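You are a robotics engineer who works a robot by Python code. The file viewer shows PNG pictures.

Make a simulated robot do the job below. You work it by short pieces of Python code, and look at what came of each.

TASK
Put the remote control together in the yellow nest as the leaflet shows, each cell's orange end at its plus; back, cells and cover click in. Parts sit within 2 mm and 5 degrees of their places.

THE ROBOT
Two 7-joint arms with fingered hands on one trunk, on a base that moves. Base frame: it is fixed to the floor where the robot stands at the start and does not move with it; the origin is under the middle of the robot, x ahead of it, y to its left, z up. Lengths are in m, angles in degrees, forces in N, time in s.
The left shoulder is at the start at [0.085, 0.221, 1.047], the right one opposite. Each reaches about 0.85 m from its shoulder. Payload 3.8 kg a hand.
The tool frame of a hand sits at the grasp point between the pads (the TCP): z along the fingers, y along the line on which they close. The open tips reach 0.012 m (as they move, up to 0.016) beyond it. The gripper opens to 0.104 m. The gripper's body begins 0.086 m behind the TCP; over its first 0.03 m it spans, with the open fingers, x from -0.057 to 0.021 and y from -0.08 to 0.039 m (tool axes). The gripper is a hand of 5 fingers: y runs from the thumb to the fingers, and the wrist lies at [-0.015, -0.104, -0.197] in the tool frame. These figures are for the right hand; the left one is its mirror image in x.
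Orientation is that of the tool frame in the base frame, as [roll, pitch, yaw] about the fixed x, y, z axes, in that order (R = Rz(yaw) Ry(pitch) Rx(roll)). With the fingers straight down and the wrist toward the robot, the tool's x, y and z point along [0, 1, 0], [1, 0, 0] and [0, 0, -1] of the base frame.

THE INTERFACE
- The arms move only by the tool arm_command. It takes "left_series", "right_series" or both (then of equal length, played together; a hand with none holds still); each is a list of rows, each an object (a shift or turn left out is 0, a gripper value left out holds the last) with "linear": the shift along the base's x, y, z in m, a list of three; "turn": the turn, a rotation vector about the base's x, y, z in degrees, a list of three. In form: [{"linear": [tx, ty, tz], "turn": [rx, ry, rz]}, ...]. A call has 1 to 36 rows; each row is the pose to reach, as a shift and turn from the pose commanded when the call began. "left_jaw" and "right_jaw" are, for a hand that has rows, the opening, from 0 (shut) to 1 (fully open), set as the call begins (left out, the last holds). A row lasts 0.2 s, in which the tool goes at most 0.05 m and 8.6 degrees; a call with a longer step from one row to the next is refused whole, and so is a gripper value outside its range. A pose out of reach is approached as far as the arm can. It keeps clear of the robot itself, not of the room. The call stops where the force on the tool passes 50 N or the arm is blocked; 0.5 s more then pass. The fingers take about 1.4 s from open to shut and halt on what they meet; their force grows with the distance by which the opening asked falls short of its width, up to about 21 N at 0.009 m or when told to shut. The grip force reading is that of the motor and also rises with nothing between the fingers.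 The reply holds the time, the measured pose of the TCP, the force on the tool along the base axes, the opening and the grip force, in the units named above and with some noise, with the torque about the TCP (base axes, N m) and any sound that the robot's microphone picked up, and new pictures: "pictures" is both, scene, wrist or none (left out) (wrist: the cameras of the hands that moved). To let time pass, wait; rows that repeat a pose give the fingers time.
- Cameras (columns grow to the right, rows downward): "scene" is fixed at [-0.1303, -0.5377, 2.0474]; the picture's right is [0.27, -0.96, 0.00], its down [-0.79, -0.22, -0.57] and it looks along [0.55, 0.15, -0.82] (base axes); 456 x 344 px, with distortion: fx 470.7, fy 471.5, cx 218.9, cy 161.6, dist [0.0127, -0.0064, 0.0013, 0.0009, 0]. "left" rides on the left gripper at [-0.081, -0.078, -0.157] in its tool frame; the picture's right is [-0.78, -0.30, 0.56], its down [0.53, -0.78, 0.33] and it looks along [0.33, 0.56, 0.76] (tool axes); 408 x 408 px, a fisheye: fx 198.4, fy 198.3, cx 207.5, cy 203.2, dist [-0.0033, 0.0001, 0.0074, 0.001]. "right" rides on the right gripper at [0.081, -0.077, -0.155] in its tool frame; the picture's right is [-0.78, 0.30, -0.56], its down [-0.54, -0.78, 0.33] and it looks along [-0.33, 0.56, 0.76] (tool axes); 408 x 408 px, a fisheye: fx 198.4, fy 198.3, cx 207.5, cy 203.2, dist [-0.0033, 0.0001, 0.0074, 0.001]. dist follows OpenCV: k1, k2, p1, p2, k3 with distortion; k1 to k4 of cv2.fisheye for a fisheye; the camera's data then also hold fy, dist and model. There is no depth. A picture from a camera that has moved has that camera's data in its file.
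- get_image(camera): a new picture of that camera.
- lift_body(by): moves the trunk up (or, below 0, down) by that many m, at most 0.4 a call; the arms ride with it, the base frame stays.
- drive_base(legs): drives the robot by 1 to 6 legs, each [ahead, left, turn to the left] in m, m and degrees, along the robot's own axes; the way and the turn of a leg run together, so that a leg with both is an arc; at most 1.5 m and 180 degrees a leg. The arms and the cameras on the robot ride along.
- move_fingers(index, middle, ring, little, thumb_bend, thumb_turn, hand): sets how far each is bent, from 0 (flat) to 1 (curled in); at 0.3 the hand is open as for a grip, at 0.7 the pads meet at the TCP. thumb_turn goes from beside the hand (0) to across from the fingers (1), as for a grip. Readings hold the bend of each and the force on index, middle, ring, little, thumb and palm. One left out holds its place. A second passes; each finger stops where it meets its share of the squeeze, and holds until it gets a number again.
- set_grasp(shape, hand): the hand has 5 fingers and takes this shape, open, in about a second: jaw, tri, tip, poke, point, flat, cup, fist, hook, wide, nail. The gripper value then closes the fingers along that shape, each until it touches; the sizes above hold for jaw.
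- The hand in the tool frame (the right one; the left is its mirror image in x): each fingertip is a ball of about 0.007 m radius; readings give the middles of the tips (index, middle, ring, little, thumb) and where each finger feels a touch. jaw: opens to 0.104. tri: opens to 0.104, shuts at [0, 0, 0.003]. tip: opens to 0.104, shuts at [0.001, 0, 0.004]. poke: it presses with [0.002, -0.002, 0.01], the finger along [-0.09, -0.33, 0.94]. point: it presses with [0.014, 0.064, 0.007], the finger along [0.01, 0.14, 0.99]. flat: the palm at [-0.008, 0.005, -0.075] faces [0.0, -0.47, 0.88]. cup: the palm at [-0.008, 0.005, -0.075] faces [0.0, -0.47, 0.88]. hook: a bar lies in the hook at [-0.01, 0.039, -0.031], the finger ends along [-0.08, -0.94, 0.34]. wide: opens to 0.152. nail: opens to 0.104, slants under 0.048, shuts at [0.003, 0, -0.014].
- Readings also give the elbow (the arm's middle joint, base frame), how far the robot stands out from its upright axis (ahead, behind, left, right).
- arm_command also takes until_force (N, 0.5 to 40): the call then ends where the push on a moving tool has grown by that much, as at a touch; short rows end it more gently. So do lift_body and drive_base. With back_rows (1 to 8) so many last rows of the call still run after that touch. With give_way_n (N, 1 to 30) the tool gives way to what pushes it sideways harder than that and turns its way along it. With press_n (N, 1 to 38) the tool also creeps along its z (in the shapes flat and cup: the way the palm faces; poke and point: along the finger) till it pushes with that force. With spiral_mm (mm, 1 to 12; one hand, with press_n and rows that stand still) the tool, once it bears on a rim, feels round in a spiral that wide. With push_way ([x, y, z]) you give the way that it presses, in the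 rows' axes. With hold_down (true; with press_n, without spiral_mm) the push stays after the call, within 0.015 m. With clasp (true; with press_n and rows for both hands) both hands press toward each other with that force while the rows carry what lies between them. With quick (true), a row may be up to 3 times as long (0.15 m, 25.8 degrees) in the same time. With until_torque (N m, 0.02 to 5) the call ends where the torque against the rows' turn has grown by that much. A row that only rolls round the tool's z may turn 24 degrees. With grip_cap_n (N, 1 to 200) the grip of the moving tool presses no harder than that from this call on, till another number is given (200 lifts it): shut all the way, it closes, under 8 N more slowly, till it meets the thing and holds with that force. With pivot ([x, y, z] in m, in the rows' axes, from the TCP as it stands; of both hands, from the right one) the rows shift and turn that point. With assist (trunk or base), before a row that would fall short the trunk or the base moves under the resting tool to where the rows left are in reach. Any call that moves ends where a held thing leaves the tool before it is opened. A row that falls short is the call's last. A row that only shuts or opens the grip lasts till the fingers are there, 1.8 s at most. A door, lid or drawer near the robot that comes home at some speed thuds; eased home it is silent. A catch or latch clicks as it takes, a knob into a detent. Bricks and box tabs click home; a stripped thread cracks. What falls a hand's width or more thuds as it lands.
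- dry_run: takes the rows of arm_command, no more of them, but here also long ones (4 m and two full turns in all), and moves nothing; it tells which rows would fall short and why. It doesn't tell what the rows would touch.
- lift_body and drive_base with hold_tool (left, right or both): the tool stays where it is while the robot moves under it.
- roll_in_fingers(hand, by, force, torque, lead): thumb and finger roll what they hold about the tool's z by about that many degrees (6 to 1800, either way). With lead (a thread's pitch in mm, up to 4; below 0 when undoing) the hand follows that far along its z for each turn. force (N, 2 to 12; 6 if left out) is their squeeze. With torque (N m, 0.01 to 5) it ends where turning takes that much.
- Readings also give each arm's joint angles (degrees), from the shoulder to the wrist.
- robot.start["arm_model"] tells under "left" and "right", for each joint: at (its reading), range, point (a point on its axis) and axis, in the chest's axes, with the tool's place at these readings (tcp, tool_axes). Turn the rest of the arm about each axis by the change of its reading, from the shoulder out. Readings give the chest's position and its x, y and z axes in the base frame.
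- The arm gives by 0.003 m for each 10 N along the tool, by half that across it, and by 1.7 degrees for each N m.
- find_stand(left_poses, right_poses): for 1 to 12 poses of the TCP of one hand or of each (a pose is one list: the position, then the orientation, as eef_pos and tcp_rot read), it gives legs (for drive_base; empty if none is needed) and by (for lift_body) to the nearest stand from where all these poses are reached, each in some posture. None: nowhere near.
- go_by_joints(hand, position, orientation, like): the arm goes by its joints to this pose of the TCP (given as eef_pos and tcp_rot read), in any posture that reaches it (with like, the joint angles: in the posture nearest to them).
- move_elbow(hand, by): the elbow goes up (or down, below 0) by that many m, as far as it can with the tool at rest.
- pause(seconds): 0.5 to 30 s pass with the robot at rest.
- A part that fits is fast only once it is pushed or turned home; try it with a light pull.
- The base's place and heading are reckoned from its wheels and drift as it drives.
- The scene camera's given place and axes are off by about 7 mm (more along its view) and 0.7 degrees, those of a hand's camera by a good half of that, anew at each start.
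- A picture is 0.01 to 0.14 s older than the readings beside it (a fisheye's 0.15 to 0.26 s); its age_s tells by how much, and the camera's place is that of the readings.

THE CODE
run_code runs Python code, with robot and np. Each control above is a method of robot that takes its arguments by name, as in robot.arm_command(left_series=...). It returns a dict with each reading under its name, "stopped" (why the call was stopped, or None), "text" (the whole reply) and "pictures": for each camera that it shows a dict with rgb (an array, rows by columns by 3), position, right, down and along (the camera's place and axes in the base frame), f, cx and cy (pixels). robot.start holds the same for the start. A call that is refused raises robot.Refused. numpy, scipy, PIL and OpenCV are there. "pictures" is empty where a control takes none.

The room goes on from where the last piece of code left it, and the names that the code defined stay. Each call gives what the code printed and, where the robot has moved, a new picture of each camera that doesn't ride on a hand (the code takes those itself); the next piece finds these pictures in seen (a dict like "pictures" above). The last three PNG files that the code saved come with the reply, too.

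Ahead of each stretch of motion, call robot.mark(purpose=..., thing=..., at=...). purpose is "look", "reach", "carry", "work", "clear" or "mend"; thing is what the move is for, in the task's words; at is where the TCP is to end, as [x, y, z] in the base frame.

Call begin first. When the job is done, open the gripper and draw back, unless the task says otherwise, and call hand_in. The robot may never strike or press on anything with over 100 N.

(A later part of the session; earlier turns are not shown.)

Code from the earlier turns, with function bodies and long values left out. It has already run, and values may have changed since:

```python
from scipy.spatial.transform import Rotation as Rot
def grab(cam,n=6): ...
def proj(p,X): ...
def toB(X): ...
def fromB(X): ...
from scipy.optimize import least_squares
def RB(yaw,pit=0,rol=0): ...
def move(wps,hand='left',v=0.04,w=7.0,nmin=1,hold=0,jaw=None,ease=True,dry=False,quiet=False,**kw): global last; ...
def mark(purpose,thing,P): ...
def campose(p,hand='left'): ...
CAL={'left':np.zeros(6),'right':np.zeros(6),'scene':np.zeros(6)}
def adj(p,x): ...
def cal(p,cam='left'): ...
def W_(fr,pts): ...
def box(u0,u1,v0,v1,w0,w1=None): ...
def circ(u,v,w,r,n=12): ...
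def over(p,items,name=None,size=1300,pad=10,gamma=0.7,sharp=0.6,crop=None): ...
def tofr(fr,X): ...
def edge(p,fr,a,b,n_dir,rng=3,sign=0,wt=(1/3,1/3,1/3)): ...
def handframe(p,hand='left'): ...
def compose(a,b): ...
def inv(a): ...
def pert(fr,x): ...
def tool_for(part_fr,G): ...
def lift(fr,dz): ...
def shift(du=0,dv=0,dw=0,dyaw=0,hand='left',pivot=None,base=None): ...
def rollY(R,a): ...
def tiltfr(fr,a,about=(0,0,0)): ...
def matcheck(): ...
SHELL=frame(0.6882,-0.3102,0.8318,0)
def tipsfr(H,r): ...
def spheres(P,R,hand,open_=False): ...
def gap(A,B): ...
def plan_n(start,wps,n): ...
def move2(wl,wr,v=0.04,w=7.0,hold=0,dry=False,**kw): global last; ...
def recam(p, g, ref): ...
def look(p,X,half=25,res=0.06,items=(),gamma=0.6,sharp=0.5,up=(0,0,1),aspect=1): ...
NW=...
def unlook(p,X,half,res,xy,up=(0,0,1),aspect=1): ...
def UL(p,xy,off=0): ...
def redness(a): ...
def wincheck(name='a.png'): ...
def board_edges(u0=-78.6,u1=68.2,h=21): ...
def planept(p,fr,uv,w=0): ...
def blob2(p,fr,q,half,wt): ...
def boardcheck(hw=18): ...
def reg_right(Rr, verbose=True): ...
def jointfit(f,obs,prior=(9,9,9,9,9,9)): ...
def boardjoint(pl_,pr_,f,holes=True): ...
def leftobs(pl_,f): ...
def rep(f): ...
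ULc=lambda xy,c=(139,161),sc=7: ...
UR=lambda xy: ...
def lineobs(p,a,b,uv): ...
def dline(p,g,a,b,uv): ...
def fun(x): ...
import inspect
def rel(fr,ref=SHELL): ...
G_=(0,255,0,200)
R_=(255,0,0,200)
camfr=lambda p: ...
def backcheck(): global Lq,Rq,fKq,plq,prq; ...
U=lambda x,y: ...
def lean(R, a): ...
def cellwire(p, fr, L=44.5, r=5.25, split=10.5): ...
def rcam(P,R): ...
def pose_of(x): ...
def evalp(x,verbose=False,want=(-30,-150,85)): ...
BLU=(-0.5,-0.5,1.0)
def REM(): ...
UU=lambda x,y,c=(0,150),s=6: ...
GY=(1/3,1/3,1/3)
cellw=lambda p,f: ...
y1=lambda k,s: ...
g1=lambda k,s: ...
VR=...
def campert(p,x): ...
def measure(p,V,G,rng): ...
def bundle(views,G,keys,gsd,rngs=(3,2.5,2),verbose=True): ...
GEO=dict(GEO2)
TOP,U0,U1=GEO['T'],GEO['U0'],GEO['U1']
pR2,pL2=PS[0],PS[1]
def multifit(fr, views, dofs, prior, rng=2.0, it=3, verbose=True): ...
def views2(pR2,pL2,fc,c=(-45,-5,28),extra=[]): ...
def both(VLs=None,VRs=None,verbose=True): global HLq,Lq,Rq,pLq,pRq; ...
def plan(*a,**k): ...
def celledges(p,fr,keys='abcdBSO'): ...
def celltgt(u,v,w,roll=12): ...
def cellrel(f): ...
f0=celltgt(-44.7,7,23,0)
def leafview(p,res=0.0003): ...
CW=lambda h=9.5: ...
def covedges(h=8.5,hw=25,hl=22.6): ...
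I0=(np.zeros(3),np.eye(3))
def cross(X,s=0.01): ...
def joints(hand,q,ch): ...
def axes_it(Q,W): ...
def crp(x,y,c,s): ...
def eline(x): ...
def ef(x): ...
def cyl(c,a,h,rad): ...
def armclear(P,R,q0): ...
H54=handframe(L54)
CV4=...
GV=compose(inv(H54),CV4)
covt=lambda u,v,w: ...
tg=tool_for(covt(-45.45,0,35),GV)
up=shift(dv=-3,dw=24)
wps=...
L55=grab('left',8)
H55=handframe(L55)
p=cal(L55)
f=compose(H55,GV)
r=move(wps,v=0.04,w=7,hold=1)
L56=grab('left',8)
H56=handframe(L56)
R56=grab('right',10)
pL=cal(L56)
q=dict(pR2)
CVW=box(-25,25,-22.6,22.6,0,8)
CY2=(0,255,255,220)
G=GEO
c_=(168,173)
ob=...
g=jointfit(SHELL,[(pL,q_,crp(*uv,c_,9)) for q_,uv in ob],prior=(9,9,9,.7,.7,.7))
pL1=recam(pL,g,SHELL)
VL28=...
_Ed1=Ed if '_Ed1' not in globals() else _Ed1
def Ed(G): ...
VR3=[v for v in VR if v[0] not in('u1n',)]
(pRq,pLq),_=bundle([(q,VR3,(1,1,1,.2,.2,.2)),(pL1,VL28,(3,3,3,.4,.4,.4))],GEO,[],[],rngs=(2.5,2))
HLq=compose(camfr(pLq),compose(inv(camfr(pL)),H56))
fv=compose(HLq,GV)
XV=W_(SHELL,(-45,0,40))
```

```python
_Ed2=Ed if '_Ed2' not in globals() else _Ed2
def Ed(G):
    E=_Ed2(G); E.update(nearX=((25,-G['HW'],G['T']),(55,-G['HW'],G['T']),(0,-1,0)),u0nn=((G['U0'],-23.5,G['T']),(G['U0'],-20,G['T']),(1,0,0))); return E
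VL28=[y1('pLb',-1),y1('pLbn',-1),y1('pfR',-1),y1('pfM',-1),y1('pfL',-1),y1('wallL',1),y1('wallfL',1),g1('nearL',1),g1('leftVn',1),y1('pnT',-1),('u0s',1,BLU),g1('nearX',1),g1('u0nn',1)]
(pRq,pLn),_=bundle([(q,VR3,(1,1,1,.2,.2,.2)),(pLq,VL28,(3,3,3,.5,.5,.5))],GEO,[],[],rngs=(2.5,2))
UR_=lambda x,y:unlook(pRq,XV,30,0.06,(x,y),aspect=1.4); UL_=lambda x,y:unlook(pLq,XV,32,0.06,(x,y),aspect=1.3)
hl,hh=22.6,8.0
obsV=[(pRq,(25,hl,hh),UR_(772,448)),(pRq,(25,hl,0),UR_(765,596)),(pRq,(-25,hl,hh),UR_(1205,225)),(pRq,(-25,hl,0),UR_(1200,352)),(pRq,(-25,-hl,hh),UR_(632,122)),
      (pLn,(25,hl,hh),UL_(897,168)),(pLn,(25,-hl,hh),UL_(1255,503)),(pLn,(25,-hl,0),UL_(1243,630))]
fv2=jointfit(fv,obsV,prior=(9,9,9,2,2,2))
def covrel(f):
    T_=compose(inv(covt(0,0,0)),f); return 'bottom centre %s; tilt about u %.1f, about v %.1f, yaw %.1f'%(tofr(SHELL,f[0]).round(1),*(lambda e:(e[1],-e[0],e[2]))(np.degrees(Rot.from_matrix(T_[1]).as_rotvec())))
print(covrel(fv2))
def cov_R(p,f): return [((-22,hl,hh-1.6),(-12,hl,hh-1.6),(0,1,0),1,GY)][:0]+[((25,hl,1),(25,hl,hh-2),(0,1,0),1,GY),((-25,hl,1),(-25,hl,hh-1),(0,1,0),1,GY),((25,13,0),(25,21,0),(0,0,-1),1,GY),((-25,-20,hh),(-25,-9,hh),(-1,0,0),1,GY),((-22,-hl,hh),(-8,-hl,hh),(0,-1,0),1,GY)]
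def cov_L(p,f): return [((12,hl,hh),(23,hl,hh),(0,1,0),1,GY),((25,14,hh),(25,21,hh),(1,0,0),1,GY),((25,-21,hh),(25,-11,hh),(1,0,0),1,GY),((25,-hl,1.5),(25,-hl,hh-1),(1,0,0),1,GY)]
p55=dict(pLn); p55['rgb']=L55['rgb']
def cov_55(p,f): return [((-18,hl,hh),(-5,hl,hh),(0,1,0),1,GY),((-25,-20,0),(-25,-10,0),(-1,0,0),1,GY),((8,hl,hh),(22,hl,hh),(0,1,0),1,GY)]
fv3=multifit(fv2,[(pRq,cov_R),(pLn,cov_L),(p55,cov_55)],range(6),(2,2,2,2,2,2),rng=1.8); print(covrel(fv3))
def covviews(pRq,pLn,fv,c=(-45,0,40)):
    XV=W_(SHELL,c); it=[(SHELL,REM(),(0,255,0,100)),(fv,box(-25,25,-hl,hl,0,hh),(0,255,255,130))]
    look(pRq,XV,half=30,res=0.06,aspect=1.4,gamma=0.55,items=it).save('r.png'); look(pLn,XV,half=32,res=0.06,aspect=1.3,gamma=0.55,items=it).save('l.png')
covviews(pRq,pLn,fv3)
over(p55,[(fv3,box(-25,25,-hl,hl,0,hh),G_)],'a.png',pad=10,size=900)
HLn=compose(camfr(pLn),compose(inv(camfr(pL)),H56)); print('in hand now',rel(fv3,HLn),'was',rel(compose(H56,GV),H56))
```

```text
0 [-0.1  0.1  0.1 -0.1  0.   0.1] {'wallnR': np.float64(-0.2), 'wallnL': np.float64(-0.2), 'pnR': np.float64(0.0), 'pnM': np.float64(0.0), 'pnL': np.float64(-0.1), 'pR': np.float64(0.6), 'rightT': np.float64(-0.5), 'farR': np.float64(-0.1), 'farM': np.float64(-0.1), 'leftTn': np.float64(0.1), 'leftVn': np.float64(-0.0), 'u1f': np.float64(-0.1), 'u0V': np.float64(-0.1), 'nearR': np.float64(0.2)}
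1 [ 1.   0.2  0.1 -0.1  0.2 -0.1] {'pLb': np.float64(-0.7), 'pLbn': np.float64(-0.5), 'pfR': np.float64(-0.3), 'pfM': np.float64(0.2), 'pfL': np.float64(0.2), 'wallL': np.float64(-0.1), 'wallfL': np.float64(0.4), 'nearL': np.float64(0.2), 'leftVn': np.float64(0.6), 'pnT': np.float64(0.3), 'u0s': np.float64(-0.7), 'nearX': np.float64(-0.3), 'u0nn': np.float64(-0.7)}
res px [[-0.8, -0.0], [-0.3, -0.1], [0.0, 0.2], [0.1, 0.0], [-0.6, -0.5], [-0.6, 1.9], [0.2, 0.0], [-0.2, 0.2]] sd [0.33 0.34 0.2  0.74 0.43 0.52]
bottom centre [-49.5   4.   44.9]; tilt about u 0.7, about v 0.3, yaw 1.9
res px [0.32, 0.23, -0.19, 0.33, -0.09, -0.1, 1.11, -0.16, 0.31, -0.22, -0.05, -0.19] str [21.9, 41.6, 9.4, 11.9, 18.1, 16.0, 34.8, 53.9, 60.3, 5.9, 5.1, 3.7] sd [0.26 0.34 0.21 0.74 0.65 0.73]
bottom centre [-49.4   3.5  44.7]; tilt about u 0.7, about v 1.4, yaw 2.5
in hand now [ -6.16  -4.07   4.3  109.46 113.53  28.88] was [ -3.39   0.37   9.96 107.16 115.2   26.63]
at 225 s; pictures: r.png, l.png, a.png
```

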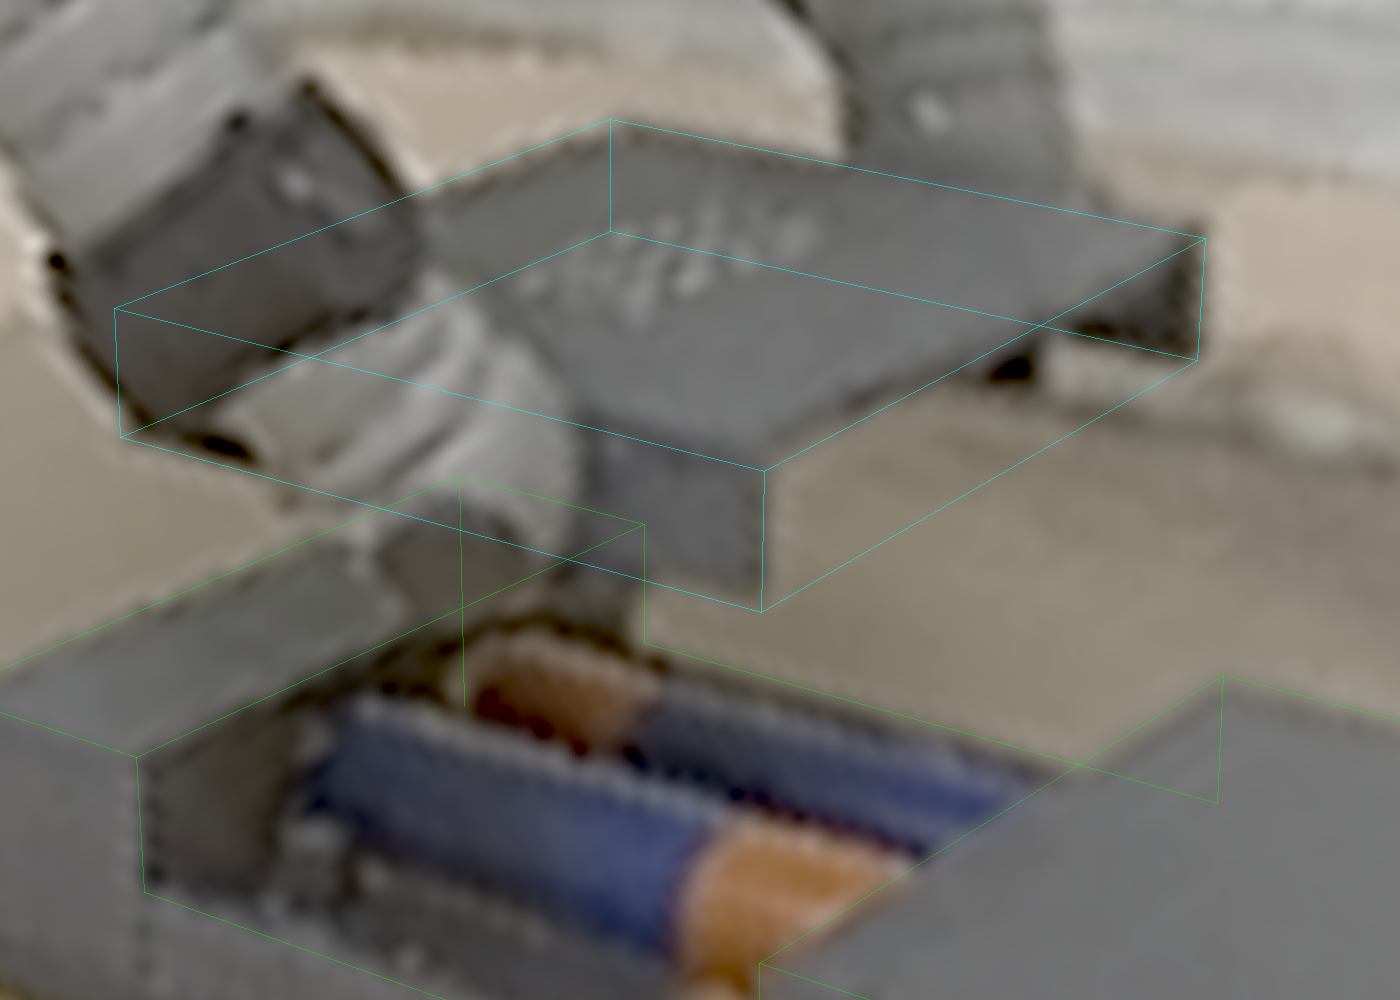

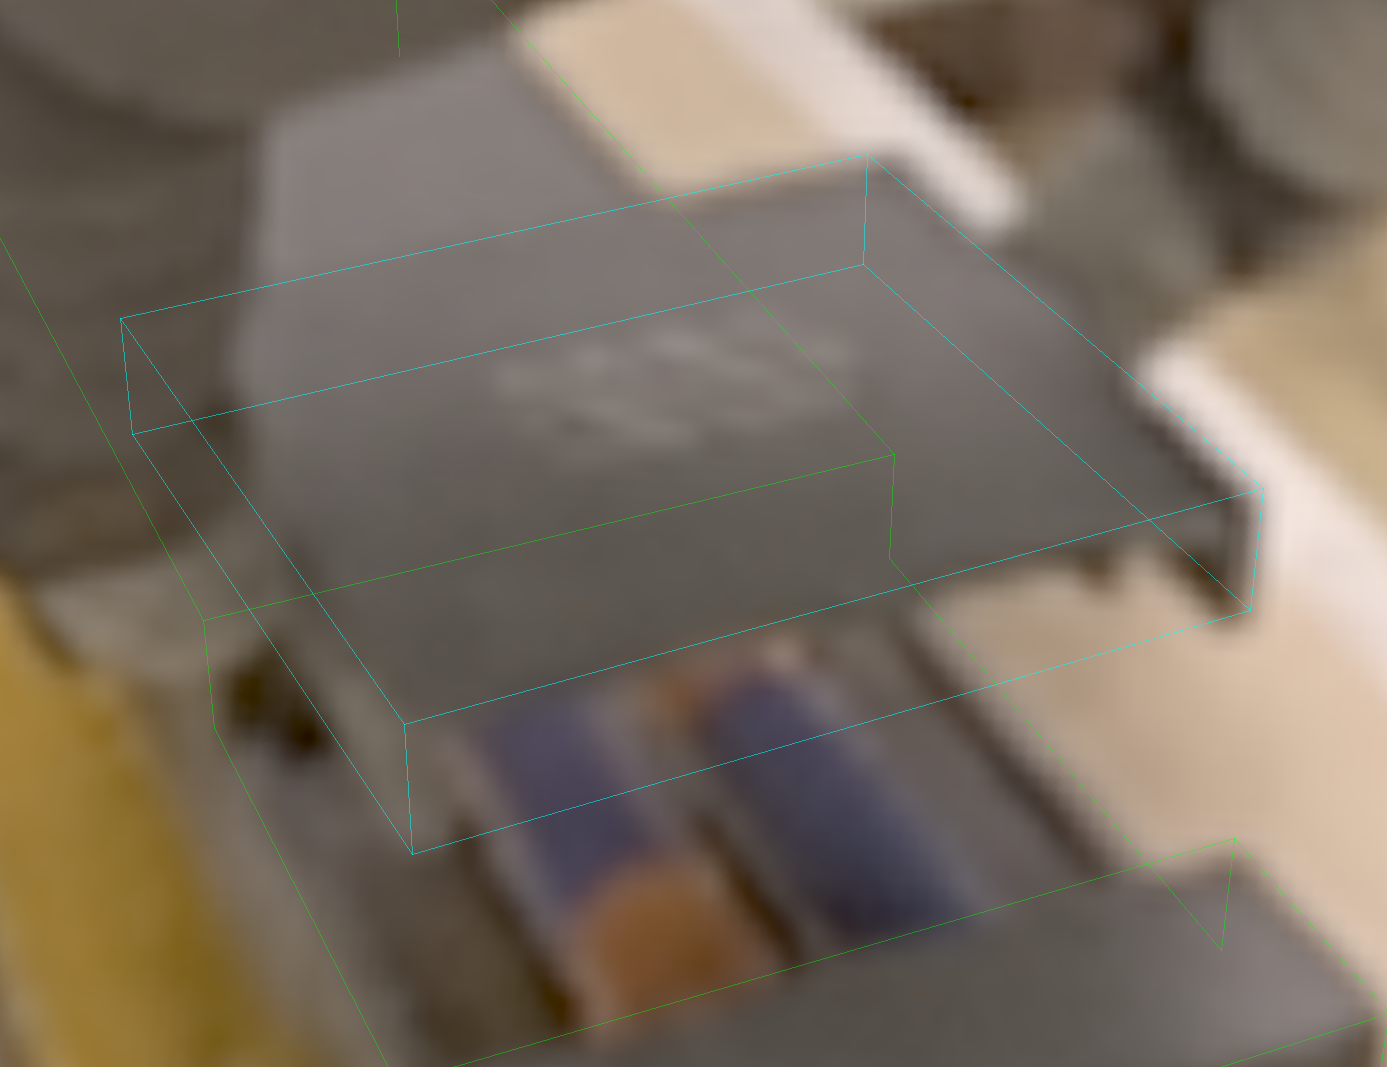

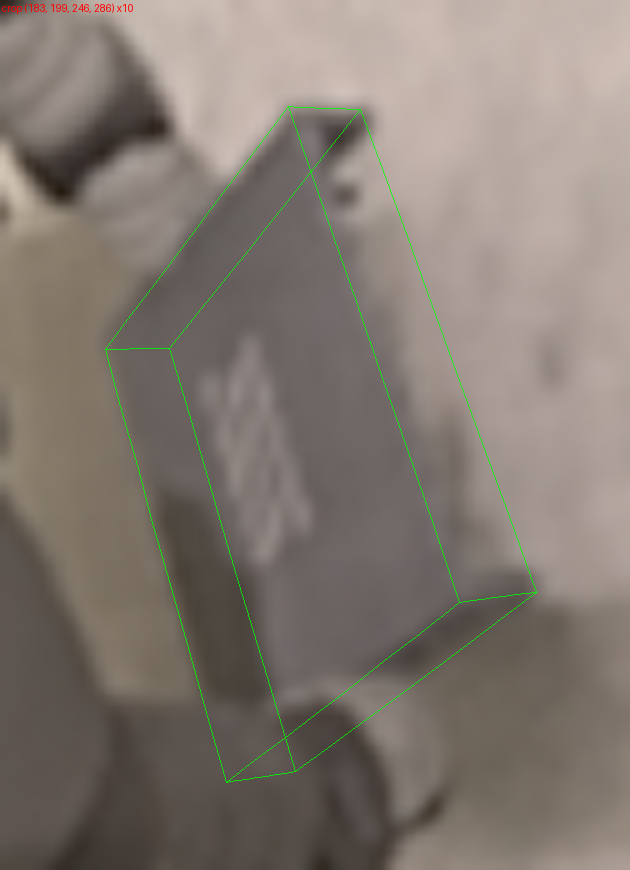

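```python
L57=grab('left',10); H57=handframe(L57); R57=grab('right',10); print(toB(H56[0]),toB(H57[0]),np.abs(L57['rgb']-L56['rgb']).mean(),np.abs(R57['rgb']-R56['rgb']).mean())
Tt=np.array(r['left_fingertips'])*1000
def balls(H,col): return [(H,circ(*Tt[i],7)+[[Tt[i]-[0,0,7],Tt[i]+[0,0,7]]],col) for i in (0,4)]
qq=dict(pRq); qq['rgb']=R57['rgb']
camL=lambda p,col:(I0,cross(np.array(p['position']),0.01),col)
look(qq,XV,half=34,res=0.07,aspect=1.4,gamma=0.55,items=balls(H57,(255,0,0,200))+balls(HLn,(0,255,0,200))).save('r.png')
pp=dict(pLn); pp['rgb']=L57['rgb']
over(pp,[(SHELL,REM(),G_),(SHELL,box(-99.15,99.15,-39.2,39.2,-10,-4.1)+box(-90.4,-40,-30.4,30.4,5),R_)],'l.png',pad=8)
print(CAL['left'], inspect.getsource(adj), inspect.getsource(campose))
```

```text
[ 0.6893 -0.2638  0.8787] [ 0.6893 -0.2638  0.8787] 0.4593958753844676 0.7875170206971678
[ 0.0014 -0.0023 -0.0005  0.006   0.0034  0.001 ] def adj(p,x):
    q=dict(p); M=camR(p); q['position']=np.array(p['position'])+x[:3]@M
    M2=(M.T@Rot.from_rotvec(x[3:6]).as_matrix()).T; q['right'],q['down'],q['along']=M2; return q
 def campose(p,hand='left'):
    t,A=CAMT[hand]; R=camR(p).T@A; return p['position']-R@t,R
at 225 s; pictures: r.png, l.png
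```

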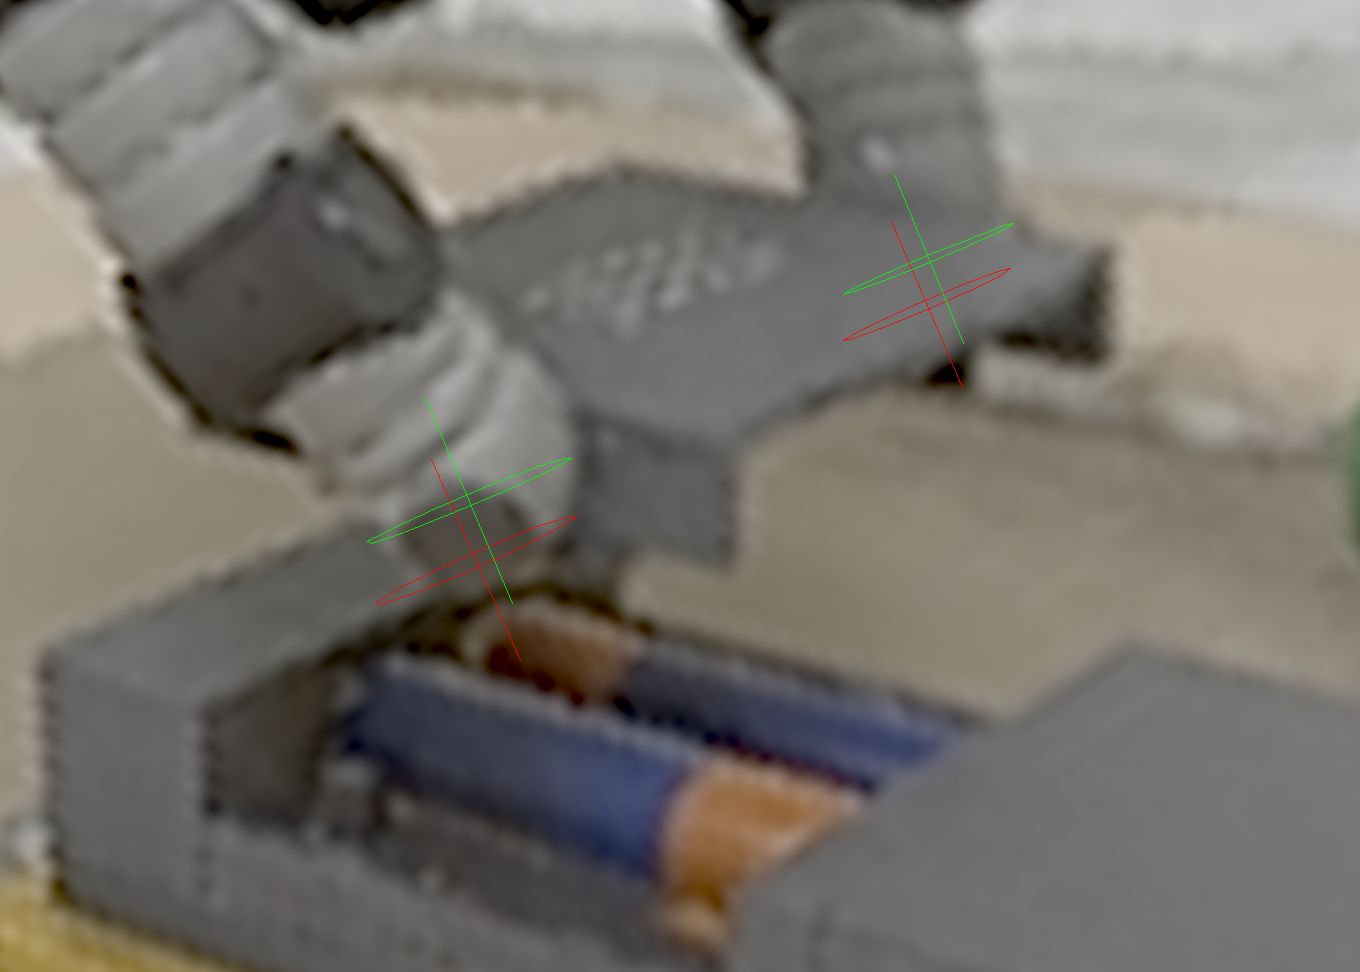

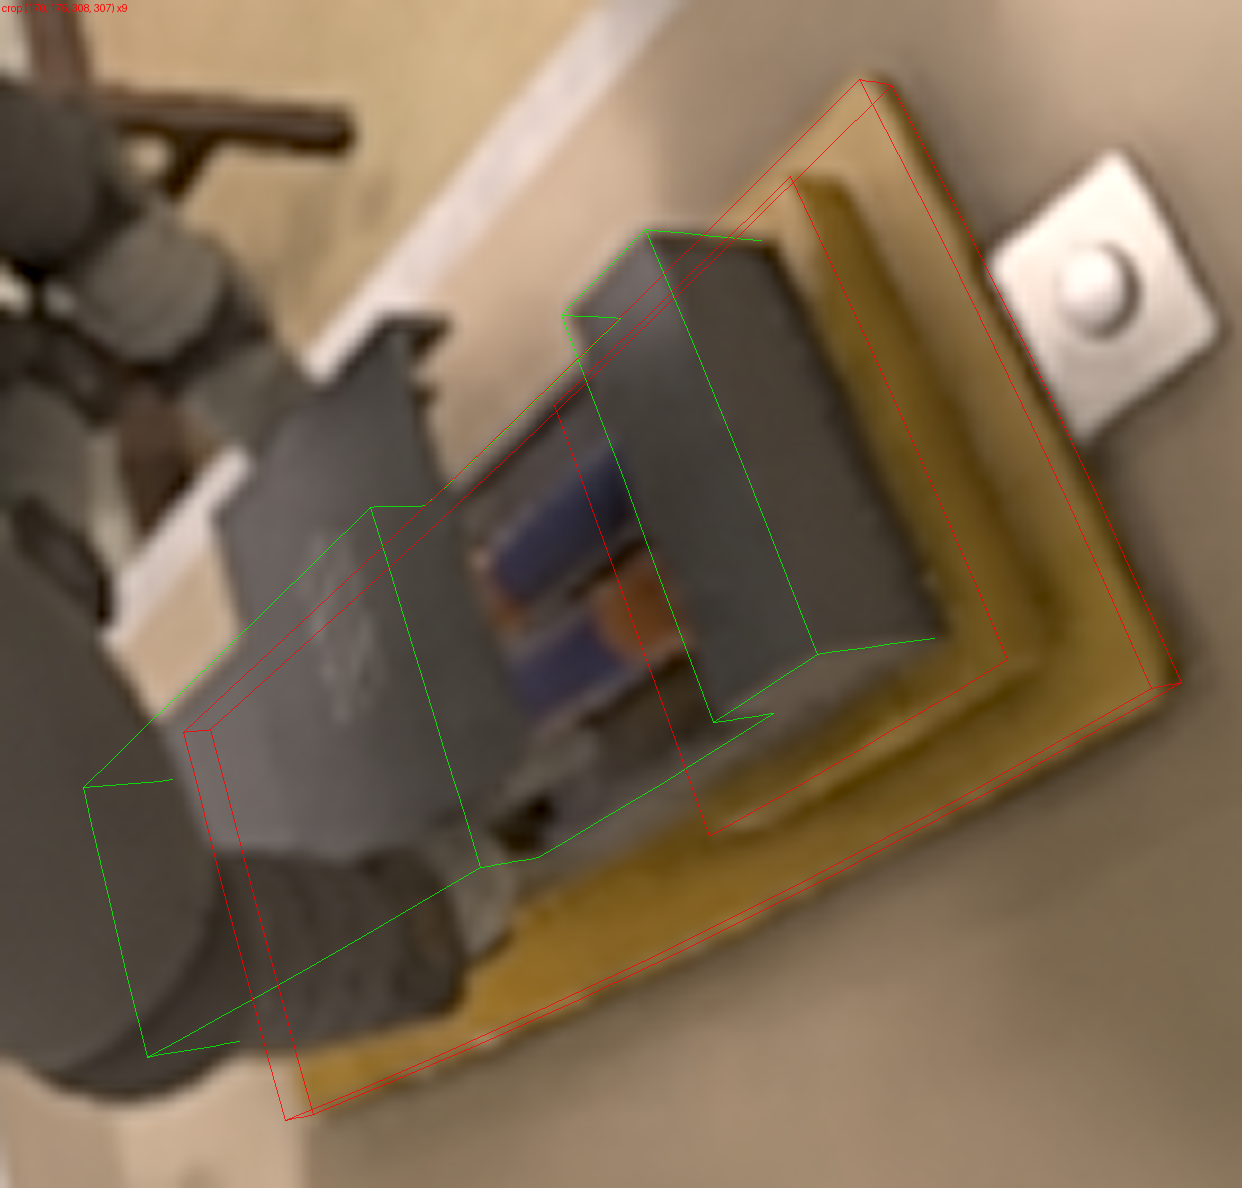

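```python
def eobs(p,fr,Es,rng):
    ob=[]
    for a,b,n,sg,wt in Es:
        t,s=edge(p,fr,a,b,n,rng,sg,wt); m=(np.array(a,float)+b)/2; n=np.array(n,float)
        uv=proj(p,W_(fr,m+t*n)); d=proj(p,W_(fr,m+(np.array(b,float)-a)*0.01))-proj(p,W_(fr,m)); d/=np.linalg.norm(d); nn=np.array([-d[1],d[0]])
        if (proj(p,W_(fr,m+n))-proj(p,W_(fr,m)))@nn<0: nn=-nn
        ob.append((m,uv,nn))
    return ob
def eres(p,fr,ob): Q=proj(p,W_(fr,np.array([o[0] for o in ob]))); return np.array([(o[1]-q_)@o[2] for o,q_ in zip(ob,Q)])
def remE(V): E=Ed(GEO); return [(*E[k],sg,wt) for k,sg,wt in V]
def withimg(p,pic): q_=dict(p); q_['rgb']=pic['rgb']; return q_
def covbundle(pR_,pL_,GVc,ER,EL,E55,pts=(),sdG=(1.5,1.5,1.5,1.2,1.2,2),sdLc=(6,6,6,.7,.7,.7),rngs=(2.5,1.8),VLx=None,VRx=None):
    # GVc: cover in the left camera's frame
    x=np.zeros(18)
    def un(x):
        a=campert(pR_,x[:6]); b=campert(pL_,x[6:12]); return a,b,compose(camfr(b),pert(GVc,x[12:]))
    for rg in rngs:
        a,b,f=un(x); O=[eobs(a,SHELL,remE(VRx or VR3),rg),eobs(b,SHELL,remE(VLx or VL28),rg),eobs(a,f,ER,rg),eobs(b,f,EL,rg)+(eobs(withimg(b,L55),f,E55,rg) if E55 else [])]
        def parts(x):
            a,b,f=un(x); return [eres(a,SHELL,O[0]),eres(b,SHELL,O[1]),eres(a,f,O[2]),eres(b,f,O[3]),np.concatenate([proj(a if c=='R' else b,W_(f,q_))-uv for c,q_,uv in pts]) if len(pts) else np.zeros(0)]
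        def fun(x): P=parts(x); return np.r_[P[0]/0.25,P[1]/0.35,P[2]/0.25,P[3]/0.3,P[4]/0.5,x[:6]/[1,1,1,.2,.2,.2],x[6:12]/np.array(sdLc),x[12:]/np.array(sdG)]
        s=least_squares(fun,x,loss='soft_l1'); x=s.x
    for P in parts(x)[1:]: print(P.round(1).tolist())
    print('left cam',x[6:12].round(1),'in hand',x[12:].round(1)); a,b,f=un(x); print(covrel(f)); return a,b,f
GVc=compose(inv(camfr(pL)),compose(H56,GV))
# start from the camera moved back along its ray
d_=fv3[0]-compose(camfr(pLn),GVc)[0]; pL0=withimg(campert(pLn,np.r_[d_*700,0,0,0]),L57)
pts=[('R' if o[0] is pRq else 'L',o[1],o[2]) for o in obsV]
pRa,pLa,fva=covbundle(withimg(pRq,R57),pL0,GVc,cov_R(0,0),cov_L(0,0),cov_55(0,0),pts)
covviews(pRa,pLa,fva); over(pLa,[(SHELL,REM(),G_),(SHELL,box(-99.15,99.15,-39.2,39.2,-10,-4.1)+box(-90.4,-40,-30.4,30.4,5),R_)],'a.png',pad=8)
```

```text
[-0.5, -0.5, 0.0, 0.6, 0.6, -0.3, 0.8, 0.3, 0.5, 0.6, -0.3, -0.1, -0.3]
[0.3, -0.1, 0.4, -0.1, 0.1]
[0.1, 0.8, 0.1, 0.2, -0.1, 0.3, -0.1]
[-0.7, 0.1, -0.2, 0.1, -0.0, 0.6, 0.1, 0.4, -0.8, -0.2, -0.4, 1.2, 0.1, -0.4, -0.3, -0.3]
left cam [-2.6 -0.9 -2.2 -0.1  0.4  0. ] in hand [-2.9 -4.   2.4  0.5  0.8  1.7]
bottom centre [-49.    3.2  44.8]; tilt about u 0.2, about v 0.0, yaw 1.9
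at 225 s; pictures: r.png, l.png, a.png
```

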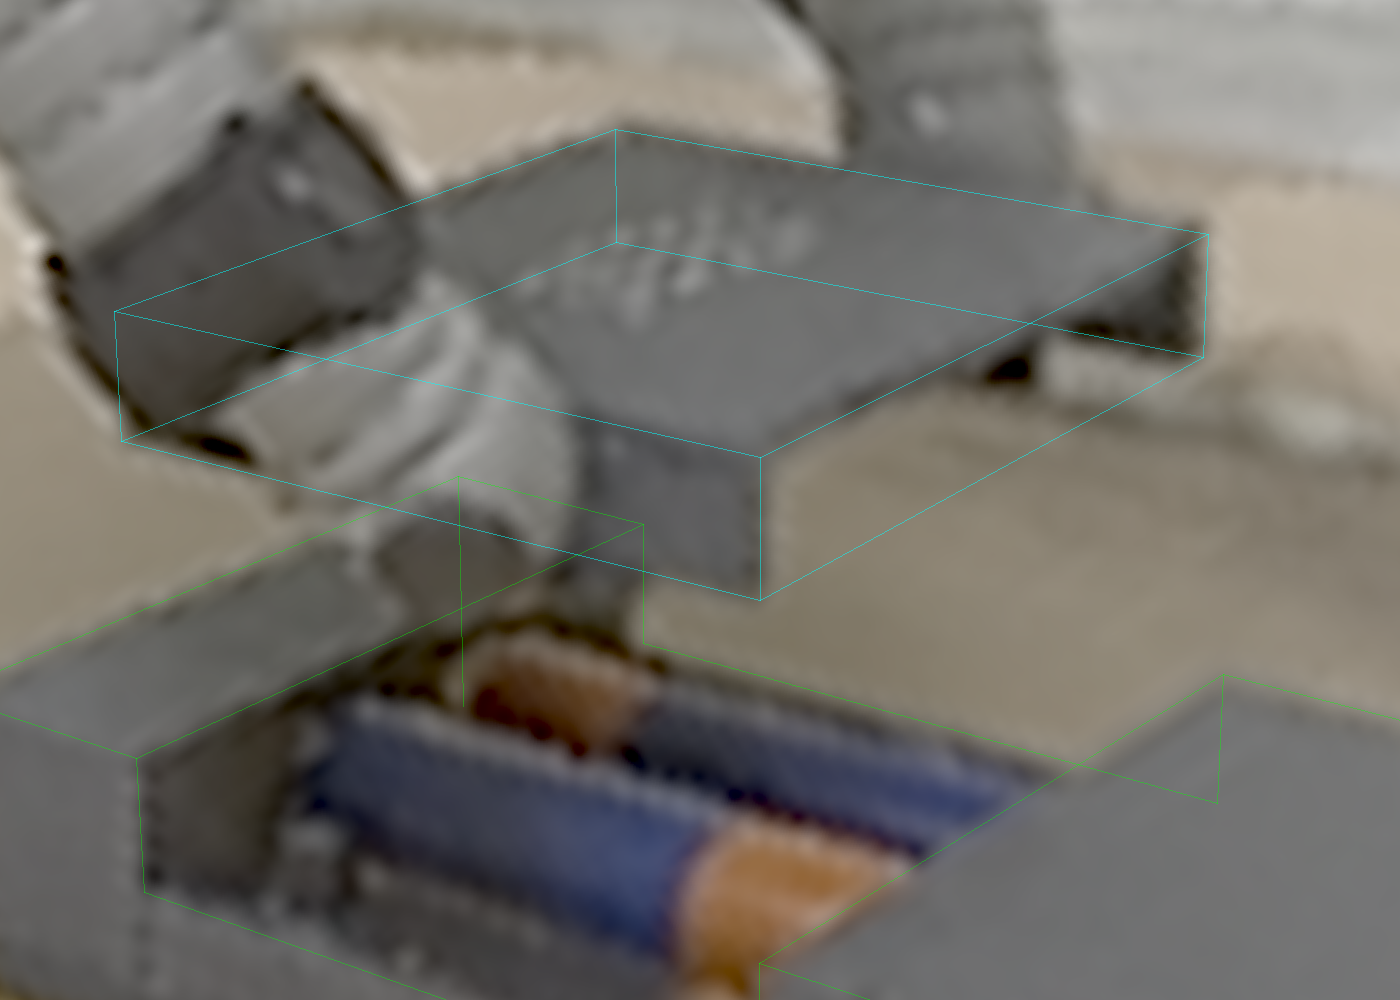

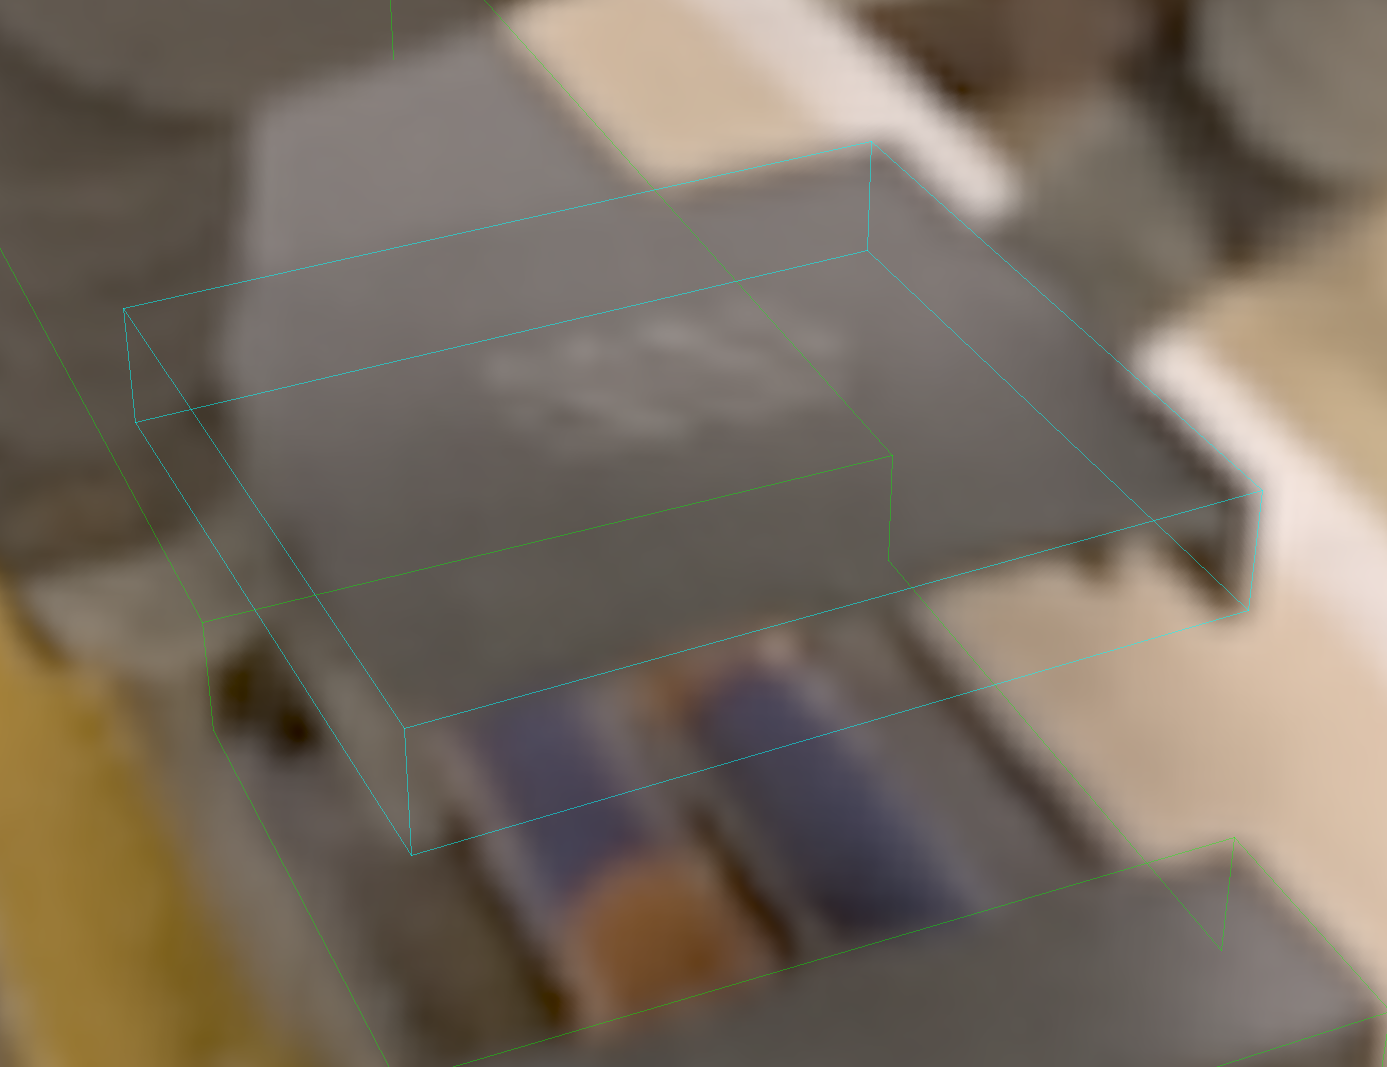

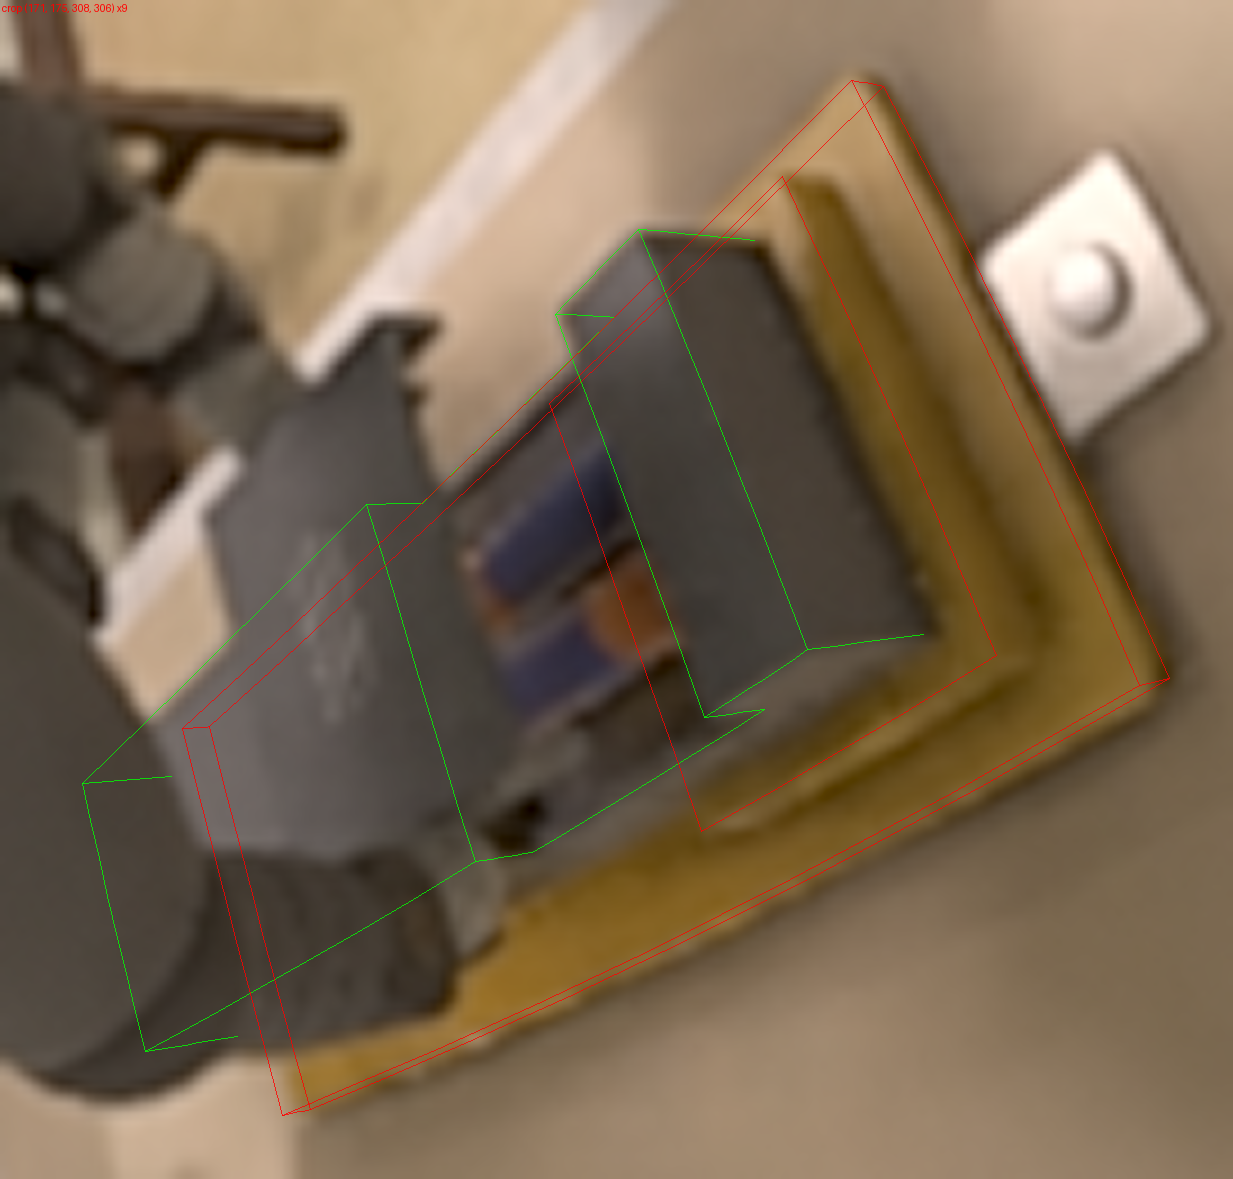

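```python
GVa=compose(inv(camfr(pLa)),fva); Hprev=H57; pLprev=pLa
piv=fva[0]
a_=shift(du=3.4,dv=-3.1,dw=-9,dyaw=-1.3,pivot=piv); b_=shift(du=3.4,dv=-3.1,dw=-16.5,dyaw=-1.3,pivot=piv)
r=move([a_,b_],v=0.004,nmin=4,until_force=2.0)
def covgrab():
    global Lq,Rq,Hq,pL0,pR0,f0
    Lq=grab('left',10); Rq=grab('right',10); Hq=handframe(Lq)
    D=compose(Hq,inv(Hprev)); c=compose(D,camfr(pLprev)); pL0=dict(pLprev); pL0['position']=c[0]; pL0['right'],pL0['down'],pL0['along']=c[1].T; pL0['rgb']=Lq['rgb']
    pR0=withimg(pRa,Rq); f0=compose(c,GVa); print('by motion:',covrel(f0))
covgrab(); covviews(pR0,pL0,f0,c=(-45,0,30))
```

```text
t 226.2 left B [ 0.6859 -0.2658  0.8618] rol/pit/yaw [  27.9    0.  -176.8] F [1.0, -0.8, 2.3] w 0.0441 gf 7.0 ff [6.7, 0.0, 0.1, 0.0, 7.3, 0.0] q [106.1, 26.3, -77.7, 88.5, 128.1, -82.5, -108.2] elb [0.683  0.1283 0.9846] stopped: None
   >> left_touch: [[0.0013, 0.0228, 0.0036], -, -, -, [0.0004, -0.0264, 0.0028]]
   >> left joints allow a turn about the tool's z of: [90.0, -80.0]
by motion: bottom centre [-46.9  -1.7  28.4]; tilt about u 0.1, about v 0.0, yaw 0.6
at 226 s; pictures: scene, r.png, l.png
```

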